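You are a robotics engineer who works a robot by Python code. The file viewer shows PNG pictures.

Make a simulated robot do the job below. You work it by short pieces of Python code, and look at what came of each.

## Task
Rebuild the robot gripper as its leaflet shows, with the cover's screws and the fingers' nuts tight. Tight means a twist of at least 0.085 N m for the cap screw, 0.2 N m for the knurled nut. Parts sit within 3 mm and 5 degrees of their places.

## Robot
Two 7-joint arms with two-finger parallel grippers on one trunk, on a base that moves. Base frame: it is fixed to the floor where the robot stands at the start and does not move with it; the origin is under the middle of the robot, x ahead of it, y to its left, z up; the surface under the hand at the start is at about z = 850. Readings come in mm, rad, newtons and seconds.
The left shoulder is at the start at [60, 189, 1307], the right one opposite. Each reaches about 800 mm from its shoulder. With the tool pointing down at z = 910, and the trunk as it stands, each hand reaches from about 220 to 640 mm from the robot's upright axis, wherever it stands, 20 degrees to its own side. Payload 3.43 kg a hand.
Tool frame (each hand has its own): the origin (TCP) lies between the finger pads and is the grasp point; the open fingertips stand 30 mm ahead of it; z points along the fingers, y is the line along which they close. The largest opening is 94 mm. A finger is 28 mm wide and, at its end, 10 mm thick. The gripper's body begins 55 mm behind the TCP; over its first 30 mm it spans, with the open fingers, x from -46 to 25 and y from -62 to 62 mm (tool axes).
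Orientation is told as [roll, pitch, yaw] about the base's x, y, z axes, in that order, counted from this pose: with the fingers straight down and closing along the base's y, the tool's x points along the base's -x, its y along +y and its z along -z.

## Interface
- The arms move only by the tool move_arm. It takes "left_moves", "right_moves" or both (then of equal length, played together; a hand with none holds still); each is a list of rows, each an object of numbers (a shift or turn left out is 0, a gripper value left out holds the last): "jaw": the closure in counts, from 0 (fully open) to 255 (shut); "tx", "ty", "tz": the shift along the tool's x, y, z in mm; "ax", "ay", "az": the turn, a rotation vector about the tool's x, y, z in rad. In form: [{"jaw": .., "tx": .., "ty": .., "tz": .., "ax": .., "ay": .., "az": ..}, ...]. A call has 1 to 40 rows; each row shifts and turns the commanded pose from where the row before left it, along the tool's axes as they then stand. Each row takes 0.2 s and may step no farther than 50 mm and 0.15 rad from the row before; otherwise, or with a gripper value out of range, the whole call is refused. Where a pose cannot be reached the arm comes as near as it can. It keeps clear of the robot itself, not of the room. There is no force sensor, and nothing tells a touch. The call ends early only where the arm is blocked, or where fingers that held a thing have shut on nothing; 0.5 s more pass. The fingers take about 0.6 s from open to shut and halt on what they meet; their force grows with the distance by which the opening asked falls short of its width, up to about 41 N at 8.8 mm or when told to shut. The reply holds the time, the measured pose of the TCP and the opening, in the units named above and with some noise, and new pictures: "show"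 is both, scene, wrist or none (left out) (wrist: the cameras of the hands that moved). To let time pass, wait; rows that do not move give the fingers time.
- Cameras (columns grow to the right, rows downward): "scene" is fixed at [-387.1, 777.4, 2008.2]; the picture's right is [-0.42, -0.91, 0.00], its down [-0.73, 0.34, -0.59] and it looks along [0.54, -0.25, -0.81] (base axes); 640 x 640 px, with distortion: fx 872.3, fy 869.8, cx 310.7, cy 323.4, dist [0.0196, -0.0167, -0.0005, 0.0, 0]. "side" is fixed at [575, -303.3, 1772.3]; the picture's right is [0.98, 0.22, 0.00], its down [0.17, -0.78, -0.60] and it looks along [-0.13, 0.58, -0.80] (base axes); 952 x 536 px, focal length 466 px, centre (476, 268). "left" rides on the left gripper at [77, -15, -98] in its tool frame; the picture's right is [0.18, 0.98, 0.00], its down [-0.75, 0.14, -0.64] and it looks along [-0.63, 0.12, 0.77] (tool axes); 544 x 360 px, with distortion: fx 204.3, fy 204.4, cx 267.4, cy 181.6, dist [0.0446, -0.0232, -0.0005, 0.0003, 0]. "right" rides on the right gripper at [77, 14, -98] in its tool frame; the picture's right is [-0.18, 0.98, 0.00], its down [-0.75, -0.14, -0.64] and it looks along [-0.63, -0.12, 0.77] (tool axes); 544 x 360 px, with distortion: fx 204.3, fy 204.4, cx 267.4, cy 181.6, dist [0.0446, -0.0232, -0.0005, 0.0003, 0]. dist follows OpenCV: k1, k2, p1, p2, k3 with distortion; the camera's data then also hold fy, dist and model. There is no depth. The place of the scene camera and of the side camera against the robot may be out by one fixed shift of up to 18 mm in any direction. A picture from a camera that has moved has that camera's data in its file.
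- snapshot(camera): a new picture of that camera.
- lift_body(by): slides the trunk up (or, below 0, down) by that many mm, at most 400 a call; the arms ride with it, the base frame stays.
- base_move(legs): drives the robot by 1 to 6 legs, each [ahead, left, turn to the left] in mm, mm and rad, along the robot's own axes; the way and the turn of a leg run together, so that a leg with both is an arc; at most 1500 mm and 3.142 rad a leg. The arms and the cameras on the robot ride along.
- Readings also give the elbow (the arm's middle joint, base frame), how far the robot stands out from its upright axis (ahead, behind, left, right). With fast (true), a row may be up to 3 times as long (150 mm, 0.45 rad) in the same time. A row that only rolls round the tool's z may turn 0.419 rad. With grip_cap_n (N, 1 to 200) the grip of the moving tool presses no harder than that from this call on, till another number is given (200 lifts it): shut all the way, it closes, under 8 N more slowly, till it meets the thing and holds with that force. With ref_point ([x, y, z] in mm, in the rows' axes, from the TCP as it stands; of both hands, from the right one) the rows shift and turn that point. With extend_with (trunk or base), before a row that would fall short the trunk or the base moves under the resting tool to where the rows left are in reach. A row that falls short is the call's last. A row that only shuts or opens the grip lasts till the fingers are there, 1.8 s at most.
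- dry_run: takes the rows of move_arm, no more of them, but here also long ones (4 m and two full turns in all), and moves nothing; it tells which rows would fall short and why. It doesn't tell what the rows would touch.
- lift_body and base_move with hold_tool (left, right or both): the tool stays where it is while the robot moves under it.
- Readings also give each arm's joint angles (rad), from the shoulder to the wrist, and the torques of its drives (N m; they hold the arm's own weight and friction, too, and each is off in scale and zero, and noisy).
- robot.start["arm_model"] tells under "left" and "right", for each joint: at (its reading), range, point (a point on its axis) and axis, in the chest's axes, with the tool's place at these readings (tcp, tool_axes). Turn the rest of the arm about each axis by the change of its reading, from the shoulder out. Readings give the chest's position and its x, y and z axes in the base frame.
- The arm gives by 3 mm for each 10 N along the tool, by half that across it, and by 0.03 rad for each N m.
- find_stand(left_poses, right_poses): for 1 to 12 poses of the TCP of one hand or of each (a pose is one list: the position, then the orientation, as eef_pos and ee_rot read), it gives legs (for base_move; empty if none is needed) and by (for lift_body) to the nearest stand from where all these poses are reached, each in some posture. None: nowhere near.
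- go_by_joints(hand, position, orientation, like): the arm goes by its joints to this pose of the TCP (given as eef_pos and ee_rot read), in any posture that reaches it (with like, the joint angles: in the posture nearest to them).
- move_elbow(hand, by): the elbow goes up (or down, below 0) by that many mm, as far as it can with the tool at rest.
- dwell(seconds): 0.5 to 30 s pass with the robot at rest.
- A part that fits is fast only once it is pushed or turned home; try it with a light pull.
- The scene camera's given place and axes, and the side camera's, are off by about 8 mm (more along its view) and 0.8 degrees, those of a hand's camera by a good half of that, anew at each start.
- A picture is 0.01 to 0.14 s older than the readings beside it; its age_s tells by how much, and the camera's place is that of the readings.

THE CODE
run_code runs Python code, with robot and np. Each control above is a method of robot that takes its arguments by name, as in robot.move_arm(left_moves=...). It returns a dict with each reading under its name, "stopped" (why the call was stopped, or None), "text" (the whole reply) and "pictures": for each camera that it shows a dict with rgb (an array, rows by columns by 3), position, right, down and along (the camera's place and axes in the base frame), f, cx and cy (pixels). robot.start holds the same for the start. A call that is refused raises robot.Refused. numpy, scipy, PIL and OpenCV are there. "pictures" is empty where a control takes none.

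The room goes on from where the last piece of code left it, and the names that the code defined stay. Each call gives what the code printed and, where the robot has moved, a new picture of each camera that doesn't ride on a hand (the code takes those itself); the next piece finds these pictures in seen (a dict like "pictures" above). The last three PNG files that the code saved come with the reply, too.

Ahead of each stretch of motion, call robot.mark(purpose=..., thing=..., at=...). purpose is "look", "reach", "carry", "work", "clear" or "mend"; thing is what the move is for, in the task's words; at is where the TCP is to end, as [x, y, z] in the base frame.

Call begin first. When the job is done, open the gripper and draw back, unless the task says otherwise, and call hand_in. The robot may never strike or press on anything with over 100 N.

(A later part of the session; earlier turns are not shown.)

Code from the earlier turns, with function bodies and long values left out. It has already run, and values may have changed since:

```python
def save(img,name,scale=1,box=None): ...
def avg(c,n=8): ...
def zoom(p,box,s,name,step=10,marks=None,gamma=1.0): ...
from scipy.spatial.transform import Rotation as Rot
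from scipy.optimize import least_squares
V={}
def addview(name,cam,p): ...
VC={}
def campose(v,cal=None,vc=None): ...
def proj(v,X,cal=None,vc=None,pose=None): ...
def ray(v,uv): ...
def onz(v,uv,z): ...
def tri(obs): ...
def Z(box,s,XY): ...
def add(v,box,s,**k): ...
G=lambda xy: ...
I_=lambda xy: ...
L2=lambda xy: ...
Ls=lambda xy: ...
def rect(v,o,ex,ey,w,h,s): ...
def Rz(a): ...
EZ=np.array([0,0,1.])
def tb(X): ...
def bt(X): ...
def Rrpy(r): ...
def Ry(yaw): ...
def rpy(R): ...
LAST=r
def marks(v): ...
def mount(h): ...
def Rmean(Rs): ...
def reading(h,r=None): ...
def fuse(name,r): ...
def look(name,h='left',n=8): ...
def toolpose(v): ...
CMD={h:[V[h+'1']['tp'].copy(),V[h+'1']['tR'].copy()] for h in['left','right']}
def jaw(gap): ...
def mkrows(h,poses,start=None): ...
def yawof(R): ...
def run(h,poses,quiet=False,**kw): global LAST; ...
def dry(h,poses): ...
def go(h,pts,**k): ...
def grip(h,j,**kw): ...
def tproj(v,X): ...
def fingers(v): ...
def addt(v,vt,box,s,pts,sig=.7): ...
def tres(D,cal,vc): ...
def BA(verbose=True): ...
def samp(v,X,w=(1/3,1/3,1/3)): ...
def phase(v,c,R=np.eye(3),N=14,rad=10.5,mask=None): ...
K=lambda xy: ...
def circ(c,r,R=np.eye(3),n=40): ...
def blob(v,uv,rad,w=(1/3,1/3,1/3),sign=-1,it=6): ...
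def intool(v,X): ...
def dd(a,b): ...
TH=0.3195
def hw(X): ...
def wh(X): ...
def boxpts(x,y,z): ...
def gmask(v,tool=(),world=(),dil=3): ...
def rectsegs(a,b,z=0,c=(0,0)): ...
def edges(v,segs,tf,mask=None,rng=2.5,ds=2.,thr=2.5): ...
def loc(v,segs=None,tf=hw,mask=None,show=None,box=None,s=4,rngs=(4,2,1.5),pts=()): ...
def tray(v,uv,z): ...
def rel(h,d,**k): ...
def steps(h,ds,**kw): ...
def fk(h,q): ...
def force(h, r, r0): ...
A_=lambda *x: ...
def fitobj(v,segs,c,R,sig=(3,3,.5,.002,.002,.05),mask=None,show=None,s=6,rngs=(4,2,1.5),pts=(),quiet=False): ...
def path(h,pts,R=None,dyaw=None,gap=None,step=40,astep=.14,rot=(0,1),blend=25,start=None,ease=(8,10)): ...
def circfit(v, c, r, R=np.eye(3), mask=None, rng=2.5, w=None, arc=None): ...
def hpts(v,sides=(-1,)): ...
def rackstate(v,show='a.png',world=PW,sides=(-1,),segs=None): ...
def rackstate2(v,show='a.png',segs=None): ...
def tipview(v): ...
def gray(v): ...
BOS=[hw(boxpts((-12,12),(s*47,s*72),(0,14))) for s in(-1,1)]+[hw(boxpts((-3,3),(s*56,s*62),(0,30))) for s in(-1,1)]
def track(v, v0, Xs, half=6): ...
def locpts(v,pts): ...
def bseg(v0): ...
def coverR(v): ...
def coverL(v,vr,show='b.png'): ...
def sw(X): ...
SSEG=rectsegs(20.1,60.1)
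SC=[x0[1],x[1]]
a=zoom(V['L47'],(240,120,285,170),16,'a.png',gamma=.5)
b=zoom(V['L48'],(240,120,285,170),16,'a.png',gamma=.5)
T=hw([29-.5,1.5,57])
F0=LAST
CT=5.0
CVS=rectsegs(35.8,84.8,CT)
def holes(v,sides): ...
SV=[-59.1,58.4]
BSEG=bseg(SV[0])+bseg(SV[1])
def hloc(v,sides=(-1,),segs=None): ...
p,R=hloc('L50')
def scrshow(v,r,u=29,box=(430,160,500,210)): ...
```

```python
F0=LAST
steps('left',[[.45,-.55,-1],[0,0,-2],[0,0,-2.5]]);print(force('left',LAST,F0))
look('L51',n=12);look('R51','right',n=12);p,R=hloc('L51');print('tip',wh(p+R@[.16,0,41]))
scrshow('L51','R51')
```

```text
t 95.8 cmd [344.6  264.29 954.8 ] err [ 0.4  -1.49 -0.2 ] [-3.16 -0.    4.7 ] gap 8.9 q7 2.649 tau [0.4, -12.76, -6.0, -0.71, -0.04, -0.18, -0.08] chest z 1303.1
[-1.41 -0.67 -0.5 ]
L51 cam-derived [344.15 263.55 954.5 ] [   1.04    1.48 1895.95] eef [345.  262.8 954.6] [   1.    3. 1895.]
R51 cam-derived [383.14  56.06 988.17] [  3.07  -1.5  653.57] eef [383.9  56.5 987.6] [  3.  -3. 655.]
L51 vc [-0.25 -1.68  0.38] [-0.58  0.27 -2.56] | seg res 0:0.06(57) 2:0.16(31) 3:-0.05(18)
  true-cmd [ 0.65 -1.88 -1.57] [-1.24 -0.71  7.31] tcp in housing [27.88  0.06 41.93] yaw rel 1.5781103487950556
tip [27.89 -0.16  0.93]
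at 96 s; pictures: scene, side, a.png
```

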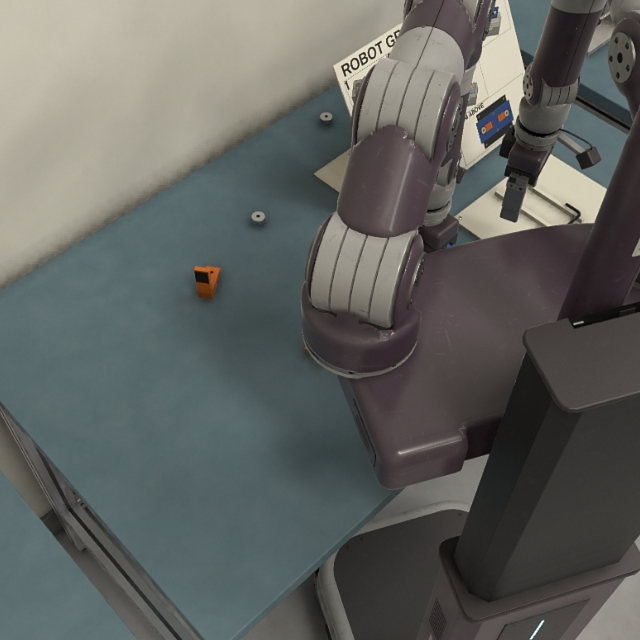

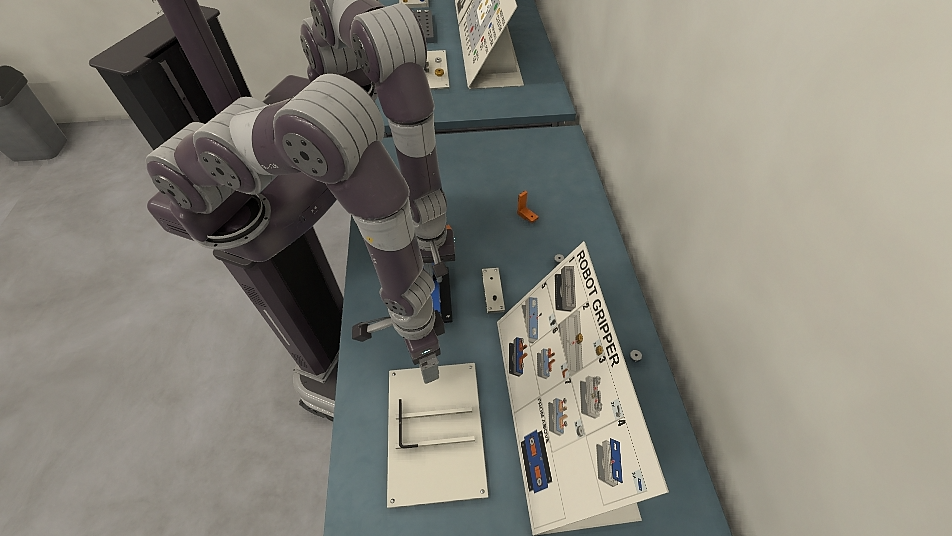

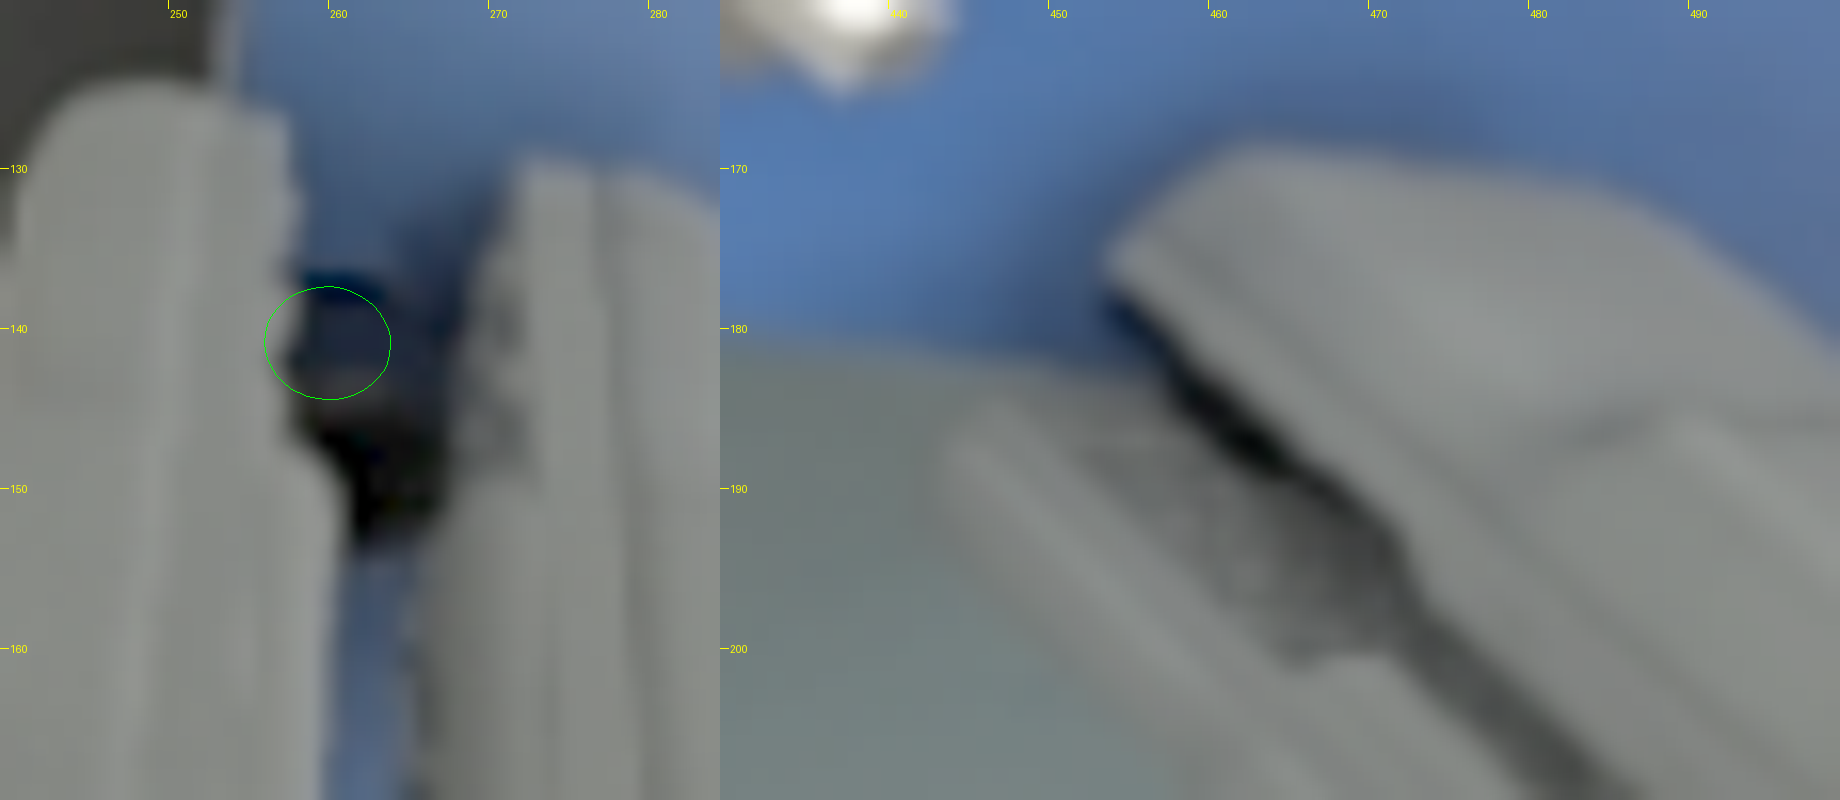

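```python
steps('left',[[.9,0,-.5],[0,0,-1.5],[0,0,-1.5]]);print(force('left',LAST,F0))
look('L52',n=12);look('R52','right',n=12);p,R=hloc('L52');print('tip',wh(p+R@[.16,0,41]))
scrshow('L52','R52')
```

```text
t 96.7 cmd [345.45 264.58 951.3 ] err [ 1.05 -0.88 -0.8 ] [-1.9   2.53  4.7 ] gap 8.4 q7 2.641 tau [-1.38, -12.12, -6.67, -2.12, 0.02, -0.39, -0.01] chest z 1303.1
[2.46 3.67 2.1 ]
L52 cam-derived [345.06 262.34 950.9 ] [   3.41   -0.7  1894.47] eef [346.5 263.7 950.5] [   3.    1. 1895.]
R52 cam-derived [383.14  56.06 988.17] [  3.12  -1.49 653.61] eef [383.9  56.5 987.6] [  3.  -3. 655.]
L52 vc [-0.04 -0.94  0.23] [-1.07  0.05 -0.93] | seg res 0:-0.01(56) 2:0.01(31) 3:-0.03(18)
  true-cmd [ 0.59 -1.95 -1.29] [0.06 3.02 5.18] tcp in housing [28.7   0.01 38.71] yaw rel 1.5759745518402655
tip [28.58 -0.1  -2.29]
at 97 s; pictures: scene, side, a.png
```

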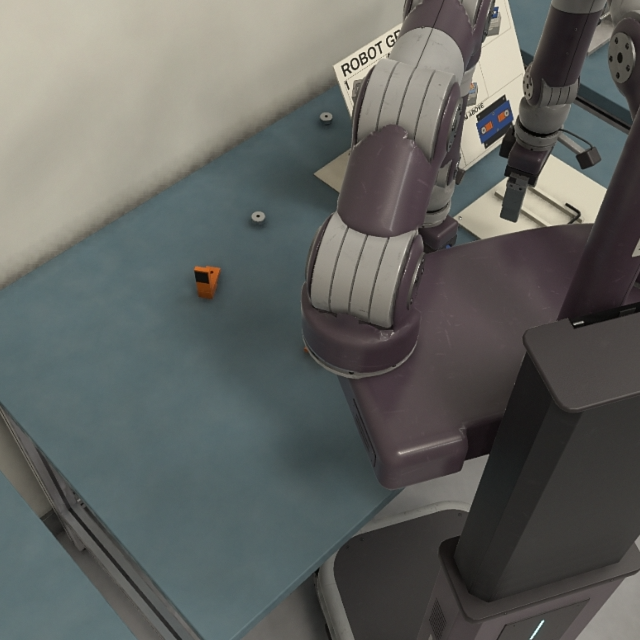

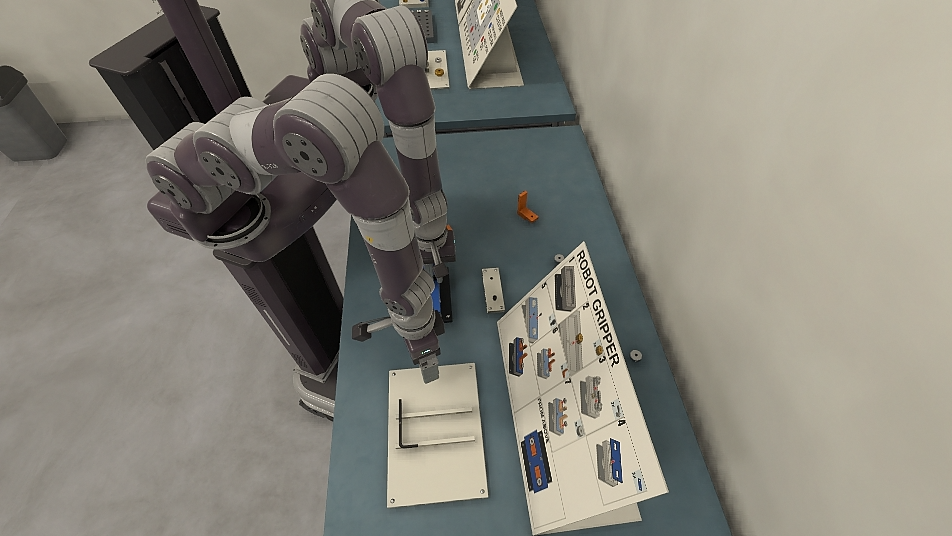

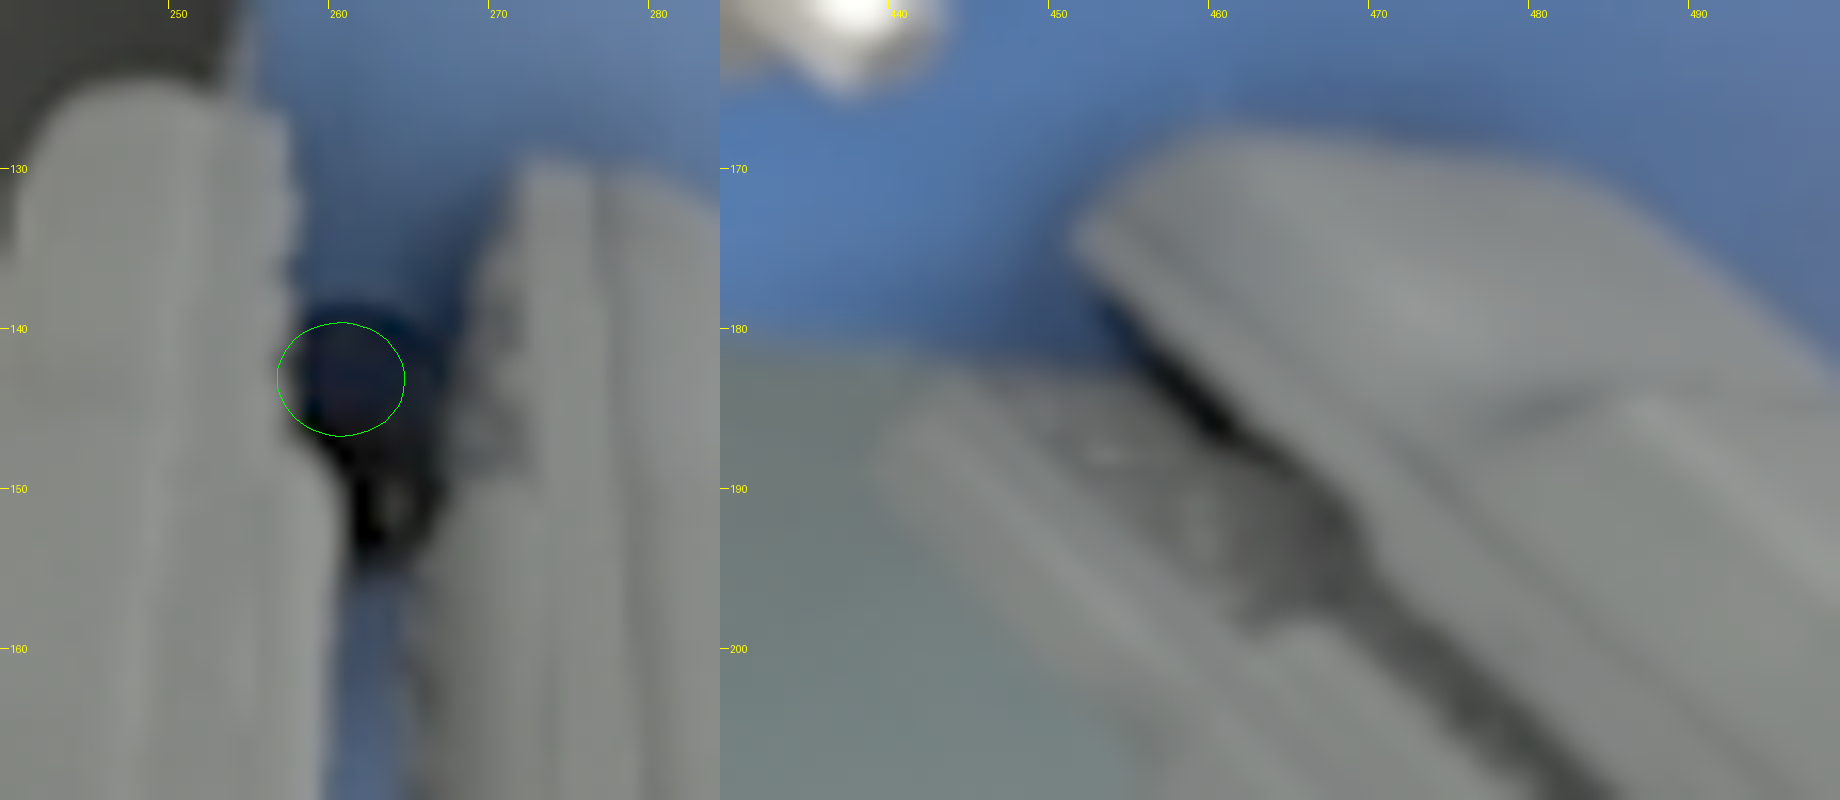

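```python
robot.mark(purpose='work',thing='cap screw',at=list(CMD['left'][0]))
steps('left',[[0,.3,-.7,-.05],[0,0,-.6,-.14],[0,0,0,-.14]]);print(force('left',LAST,F0))
look('L53',n=12);look('R53','right',n=12);p,R=hloc('L53');print('tip',wh(p+R@[0,0,28]))
scrshow('L53','R53')
```

```text
t 97.7 cmd [345.36 264.86 950.  ] err [ 1.14 -1.06  0.5 ] [-4.03 -3.97  3.71] gap 8.3 q7 2.332 tau [0.21, -11.25, -5.77, -1.29, -0.05, -0.3, -0.01] chest z 1303.4
[-1.41  0.63  4.04]
L53 cam-derived [345.37 261.99 952.21] [  -3.71    3.09 1564.21] eef [346.5 263.8 950.5] [  -4.    4. 1564.]
R53 cam-derived [382.86  56.06 988.09] [  2.96  -1.73 653.62] eef [383.6  56.5 987.6] [  3.  -3. 655.]
L53 vc [ 0.03 -0.11  0.64] [ -0.51   1.76 -12.31] | seg res 0:0.03(60) 2:0.03(31)
  true-cmd [ 0.3  -1.64  0.83] [ -1.94 -10.17  14.4 ] tcp in housing [28.52  0.7  39.53] yaw rel 1.2551861045044448
tip [28.78  0.56 11.53]
at 98 s; pictures: scene, side, a.png
```

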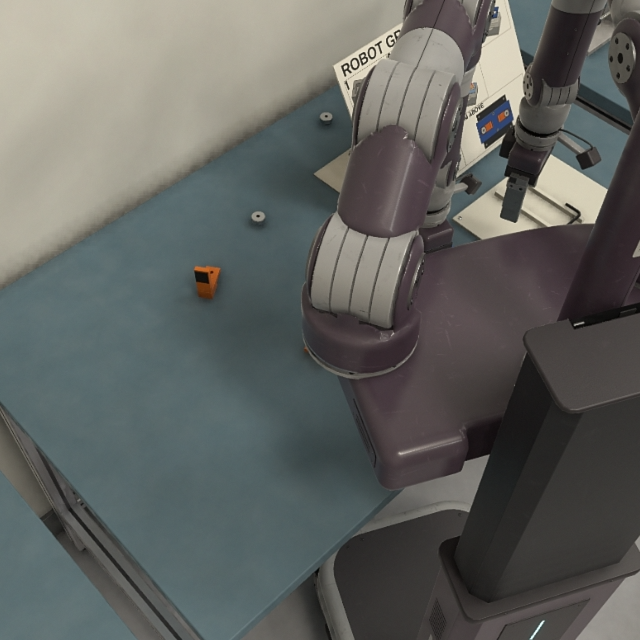

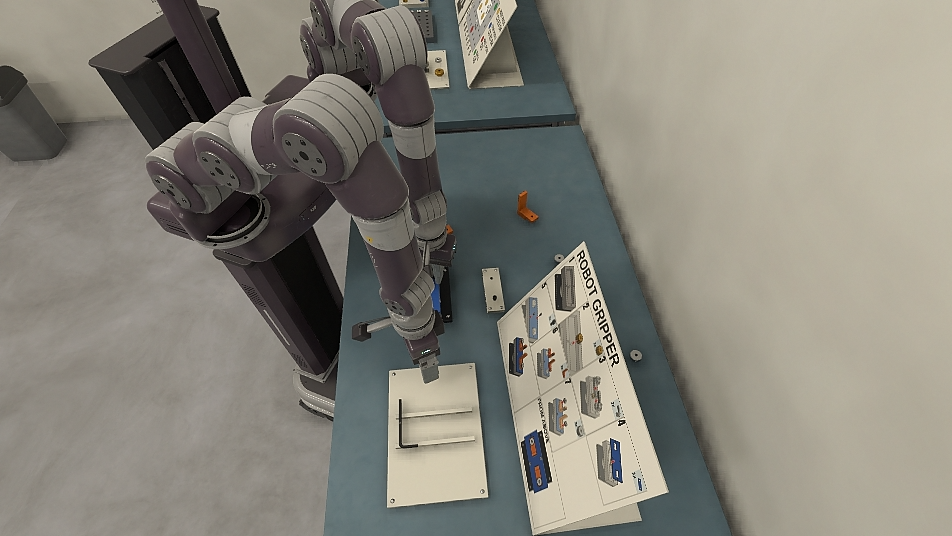

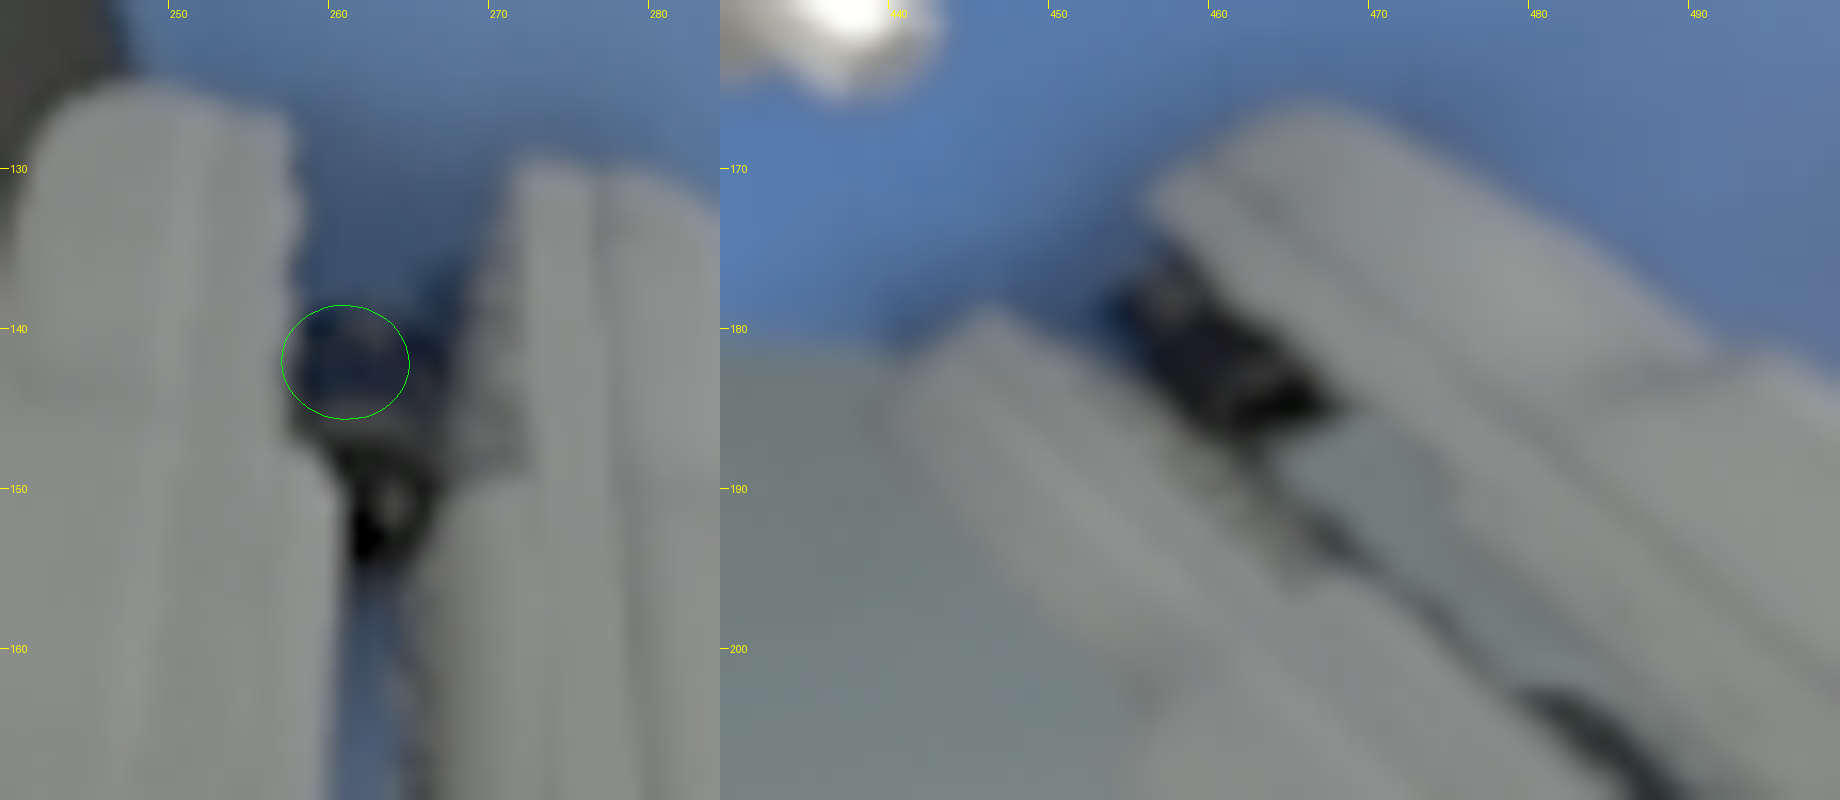

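```python
def hloc(v,sides=(),tool=(),world=(),show=None):
    m=gmask(v,tool,list(world),dil=2);m1=gmask(v,tool,list(world)+BOS,dil=2);m2=gmask(v,tool,list(world)+BOS[2:],dil=2)
    for rng in(3,2,1.5):
        E=[edges(v,CVS,hw,m1,rng),edges(v,BSEG,hw,m2,rng,ds=1)];E=[e for e in E if len(e)]
        if len(E)>1: E[1][4]=E[1][4]+4
        X,n,uv,g,k=[np.concatenate(x) for x in zip(*E)];Xw=hw(X);pts=[]
        for s in sides:
            u=proj(v,hw([s*29,0,CT])).round().astype(int)
            if 5<u[0]<538 and 5<u[1]<354 and not m1[u[1]-4:u[1]+5,u[0]-4:u[0]+5].any(): pts+=holes(v,(s,))
        def res(e): return np.concatenate([((proj(v,Xw,vc={v:e})-uv)*n).sum(1)/.7*np.minimum(1,g/8),e/[.6,.6,.6,.0008,.0008,.0008]]+[(proj(v,a,vc={v:e})-b)/.25 for a,b in pts])
        VC[v]=least_squares(res,VC.get(v,np.zeros(6)),x_scale=[1,1,1,.003,.003,.003],loss='cauchy').x
    r=((proj(v,Xw)-uv)*n).sum(1);p,R=toolpose(v);c=V[v]['cmd']
    print(v,'vc',VC[v][:3],VC[v][3:]*1000,'|',' '.join('%d:%.2f(%d)'%(j,np.median(r[k==j]),(k==j).sum()) for j in np.unique(k)))
    print('  true-cmd',(p-c[0])@Rz(TH),Rot.from_matrix(R@c[1].T).as_rotvec()*1000,'tcp',wh(p),'yaw rel %.3f'%(yawof(R)-TH))
    return p,R
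def roll(h,a,step=.35,j=None,**kw):
    p,R=CMD[h];n=int(np.ceil(abs(a)/step-1e-9))
    return run(h,[(p,R@Rz(-a*k/n),j) for k in range(1,n+1)],**kw)
for v in['L49','L50','L51','L52','L53']: VC.pop(v);hloc(v,(-1,))
p,R=CMD['left'];dry('left',[(p,R@Rz(.35*k),None) for k in range(1,16)])
roll('left',-1.4);print(force('left',LAST,F0))
look('L54');look('R54','right');hloc('L54',(-1,));scrshow('L54','R54')
```

```text
L49 vc [ 0.54 -0.01 -0.61] [ 0.06  0.17 -0.11] | 0:0.08(62) 2:0.43(31) 3:-0.09(23) 4:-0.16(21) 5:-0.53(20) 6:-0.31(21) 7:-0.26(20)
  true-cmd [ 1.65 -2.5  -0.18] [-2.25 -0.02  6.65] tcp [30.15 -1.   56.82] yaw rel 1.577
L50 vc [ 0.58 -0.91 -0.39] [ 0.08  0.37 -0.2 ] | 0:0.11(60) 2:0.42(34) 3:-0.20(17) 4:-0.15(21) 5:-0.85(20) 6:-0.58(21) 7:-0.20(20)
  true-cmd [ 1.19 -1.99 -0.78] [-0.97  2.23  5.35] tcp [28.59  0.61 48.22] yaw rel 1.576
L51 vc [-0.32 -1.42  0.12] [-0.17  0.13 -3.74] | 0:0.04(57) 2:0.39(31) 3:0.10(19) 4:-0.20(21) 5:-0.11(20) 6:-0.66(21) 7:-1.20(12)
  true-cmd [ 0.12 -1.98 -1.24] [-1.18 -1.67  8.13] tcp [27.97  0.07 42.26] yaw rel 1.579
L52 vc [-0.29 -0.6  -0.15] [-0.25  0.03 -0.27] | 0:0.03(56) 2:0.31(29) 3:0.12(18) 4:-0.36(21) 5:-0.35(20) 6:-0.60(21) 7:-1.15(20)
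  true-cmd [ 0.2  -2.05 -0.85] [-0.86  2.98  4.67] tcp [28.95 -0.   39.15] yaw rel 1.575
L53 vc [ 0.2  -0.6  -0.14] [  0.    -0.16 -12.85] | 0:0.14(60) 2:0.08(31) 4:-0.15(21) 5:-0.61(20) 6:-0.04(21) 7:-0.38(20)
  true-cmd [-0.29 -2.57  1.08] [ -2.13 -12.05  13.58] tcp [28.46 -0.22 39.78] yaw rel 1.254
every row is in reach
t 98.8 cmd [345.36 264.86 950.  ] err [ 1.24 -1.26  0.3 ] [-2.31 -4.43  5.7 ] gap 8.3 q7 0.965 tau [0.36, -11.65, -5.58, -1.57, 0.04, -0.23, -0.04] chest z 1303.3
[-1.76  0.43  3.81]
L54 cam-derived [346.35 261.56 949.9 ] [ -4.43  -3.35 165.63] eef [346.6 263.6 950.3] [ -3.  -4. 166.]
R54 cam-derived [382.77  56.15 988.29] [  2.83  -1.71 653.54] eef [383.6  56.6 987.8] [  3.  -3. 655.]
L54 vc [-0.82 -0.02 -0.61] [-0.05  7.56 -0.79] | 0:0.21(83) 1:-0.24(35) 2:-0.11(53) 3:0.05(35) 4:-0.31(21) 5:0.24(20) 6:0.60(14) 7:-0.68(11) 8:-0.15(21) 9:-0.02(11) 10:0.61(16) 11:-0.06(20)
  true-cmd [-0.06 -2.4   0.56] [ 1.91 -2.47 10.98] tcp [28.69 -0.05 39.26] yaw rel -0.148
at 99 s; pictures: scene, side, a.png
```

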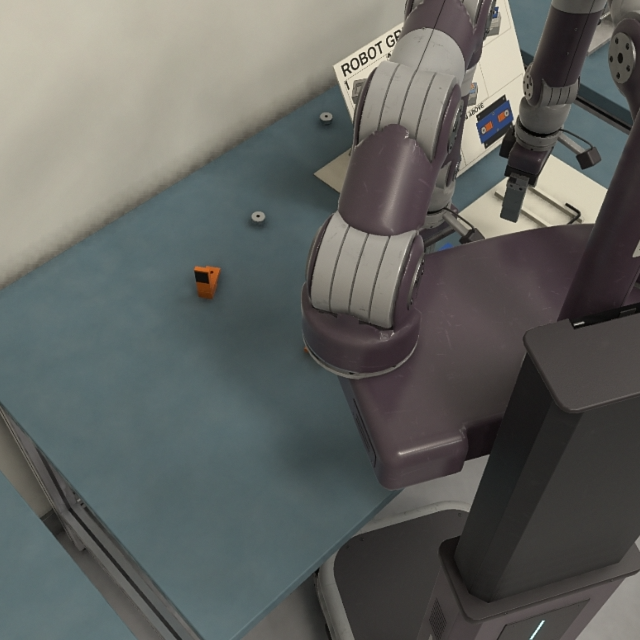

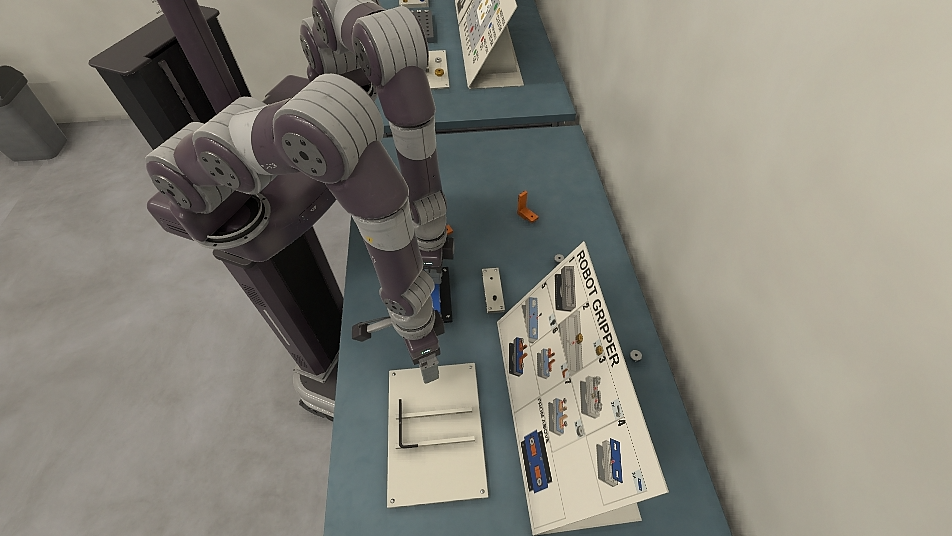

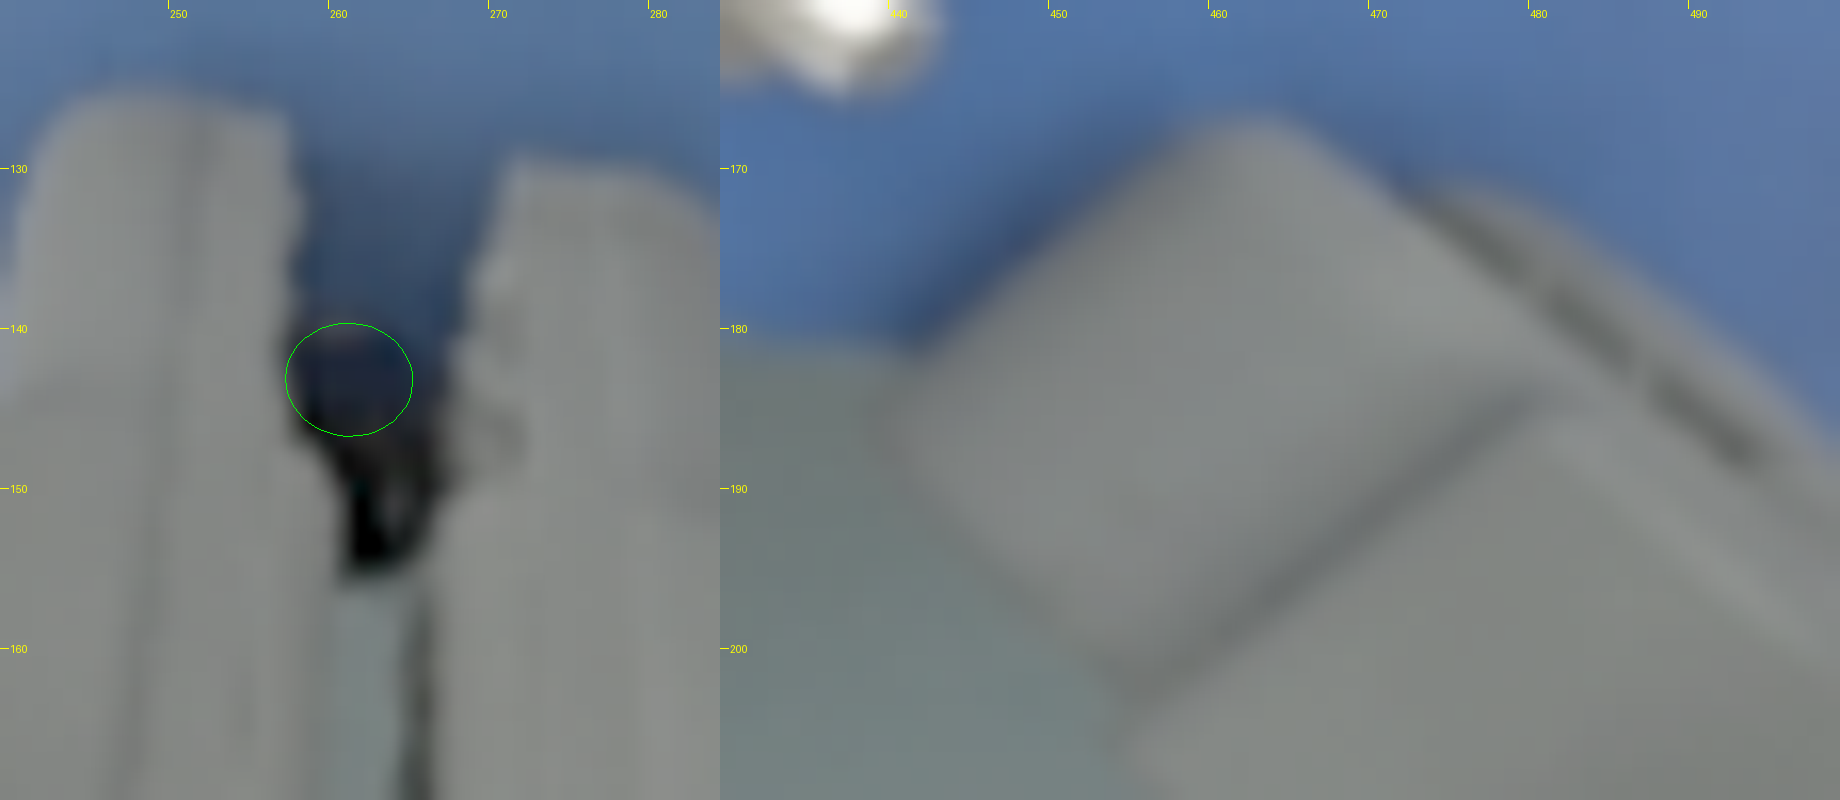

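```python
def screw(h,a,pitch=.8,step=.38,**kw):
    # clockwise turn, following the thread down
    p,R=CMD[h];ps=[];done=0
    while done<a-1e-6:
        for s,lim in((0,.14),(1,step),(1,step),(1,step),(1,step)):
            d=min(lim,a-done)
            if d<1e-6: break
            if s==0: p=p-EZ*pitch/2/np.pi*min(.14+4*step,a-done)
            R=R@Rz(d);done+=d;ps.append((p,R,None))
    return run(h,ps,**kw)
screw('left',1.74);print(force('left',LAST,F0))
look('L55');look('R55','right');hloc('L55',(-1,))
screw('left',2.0);print(force('left',LAST,F0))
look('L56');look('R56','right');hloc('L56',(-1,));scrshow('L56','R55')
```

```text
t 100.4 cmd [345.36 264.86 949.78] err [ 1.04 -1.46  0.22] [-5.06 -6.96  1.72] gap 8.2 q7 -0.764 tau [1.08, -10.84, -5.27, 0.33, -0.08, 0.27, 0.0] chest z 1300.4
[-2.44 -2.99  1.37]
L55 cam-derived [345.33 262.13 950.3 ] [    7.11    -3.75 -1578.03] eef [346.4 263.4 950. ] [    7.    -5. -1578.]
R55 cam-derived [382.56  55.89 987.34] [  4.87  -2.67 652.5 ] eef [382.9  55.8 987.3] [  3.  -3. 655.]
L55 vc [-1.21  1.11  1.67] [15.33 -0.07 -0.16] | 0:0.02(45) 1:-0.24(12) 2:0.36(32) 8:0.24(12) 9:-0.18(20) 10:-0.36(20) 11:-0.50(20)
  true-cmd [-1.43 -2.4  -1.39] [10.63 -4.16  1.83] tcp [27.32 -0.05 37.09] yaw rel -1.897
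t 102.2 cmd [345.36 264.86 949.52] err [ 0.34 -1.26  1.58] [ 0.06 -2.24 -1.48] gap 8.2 q7 -2.742 tau [0.3, -11.35, -5.86, -0.71, -0.12, -0.02, -0.02] chest z 1301.4
[-1.21 -0.58  1.77]
L56 cam-derived [346.23 261.96 950.39] [  -1.17    5.11 2704.13] eef [345.7 263.6 951.1] [  -1.    2. 2702.]
R56 cam-derived [382.91  56.14 987.18] [  5.22  -2.01 651.99] eef [383.2  56.  987.1] [  3.  -3. 655.]
L56 vc [-0.26 -0.3  -0.74] [ -0.02  -0.11 -10.54] | 0:0.02(28) 2:-0.08(37) 3:0.20(35) 4:-0.19(9) 5:-0.01(20) 6:0.20(12) 7:-0.75(20)
  true-cmd [ 0.68 -2.3   1.6 ] [ 6.09 -5.37  7.61] tcp [29.43  0.05 39.82] yaw rel 2.392
at 102 s; pictures: scene, side, a.png
```

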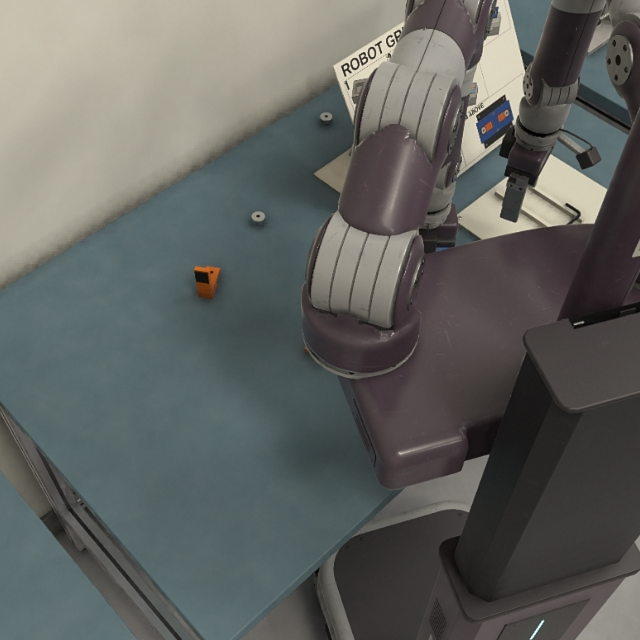

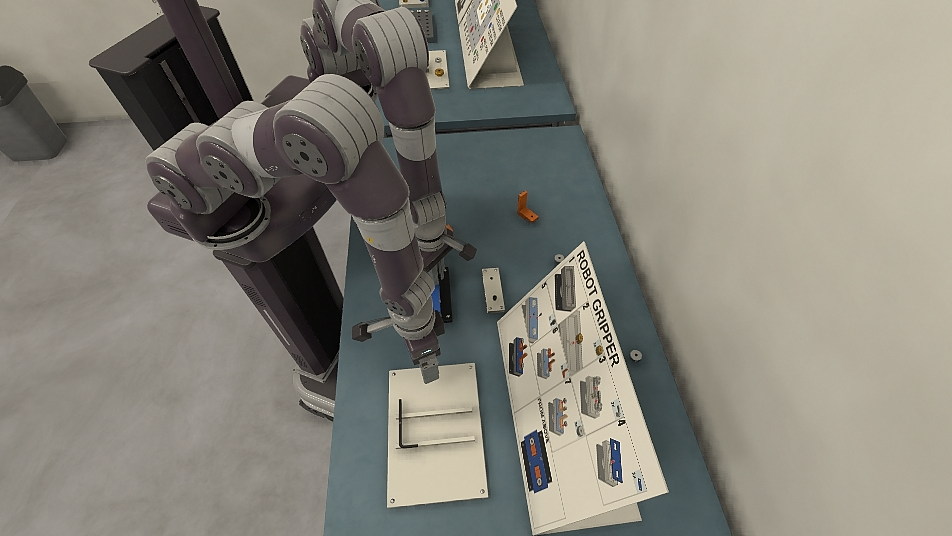

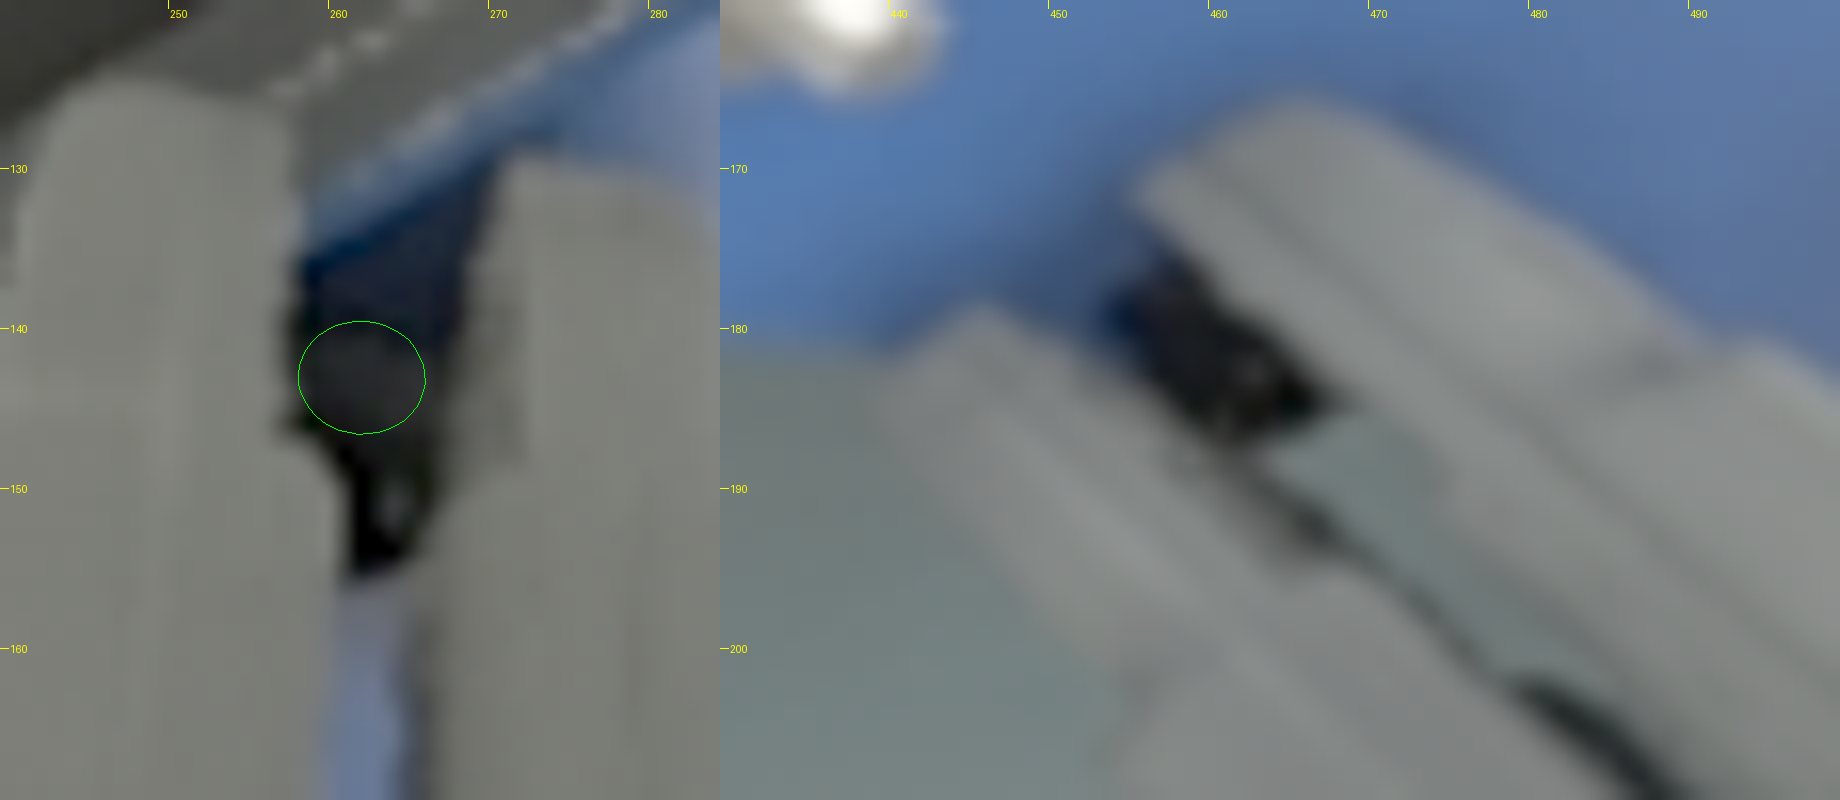

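```python
CVS0=rectsegs(35.8,84.8)
for v in['L49','L50','L51','L52','L53','L54','L55','L56','R45','R49','R53','R55','R56']:
    e=VC.pop(v,None);w=list(BOS)
    if v[0]=='R' and v!='R45': w+=[hw(boxpts((5,55),(-25,25),(5,100)))]
    c,Ro=fitobj(v,CVS0,hw([0,0,CT]),Rz(TH),sig=(2,2,2,.02,.02,.02),mask=gmask(v,world=w,dil=2),rngs=(3,2,1.5),quiet=True)
    print(v,wh(c),Rot.from_matrix(Rz(TH).T@Ro).as_rotvec()*1000)
    if e is not None: VC[v]=e
zoom(V['L54'],(100,40,440,200),5,'a.png',gamma=.7)
zoom(V['L56'],(120,40,440,220),5,'b.png',gamma=.7)
zoom(V['R56'],(344,60,544,240),6,'c.png',gamma=.7)
```

```text
L49 [0.89 0.56 5.28] [ 1.96  4.77 -2.12]
L50 [0.8  1.16 5.94] [-0.33  1.14 -1.66]
L51 [-0.27  0.96  6.63] [-1.85 -0.26 -4.06]
L52 [-0.18  0.53  5.6 ] [-12.54  -4.29   2.05]
L53 [-0.09 -0.    5.92] [  1.29   1.25 -12.2 ]
L54 [ 0.3  -0.83  4.53] [ 5.89 -4.95 -3.58]
L55 [ 1.1  -0.59  6.5 ] [-7.11 10.56 -6.34]
L56 [-1.25 -0.38  4.32] [  5.21  13.9  -12.37]
R45 [ 0.14 -1.2   7.4 ] [ -8.65 -25.56   1.13]
R49 [0.64 0.23 5.56] [ -8.31 -79.55   4.33]
R53 [0.04 0.27 5.77] [5.2  8.01 5.88]
R55 [-0.31  0.18  5.6 ] [ 5.33 13.61  3.75]
R56 [-0.46  0.2   5.68] [ 6.41 15.49  5.11]
at 102 s; pictures: a.png, b.png, c.png
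```

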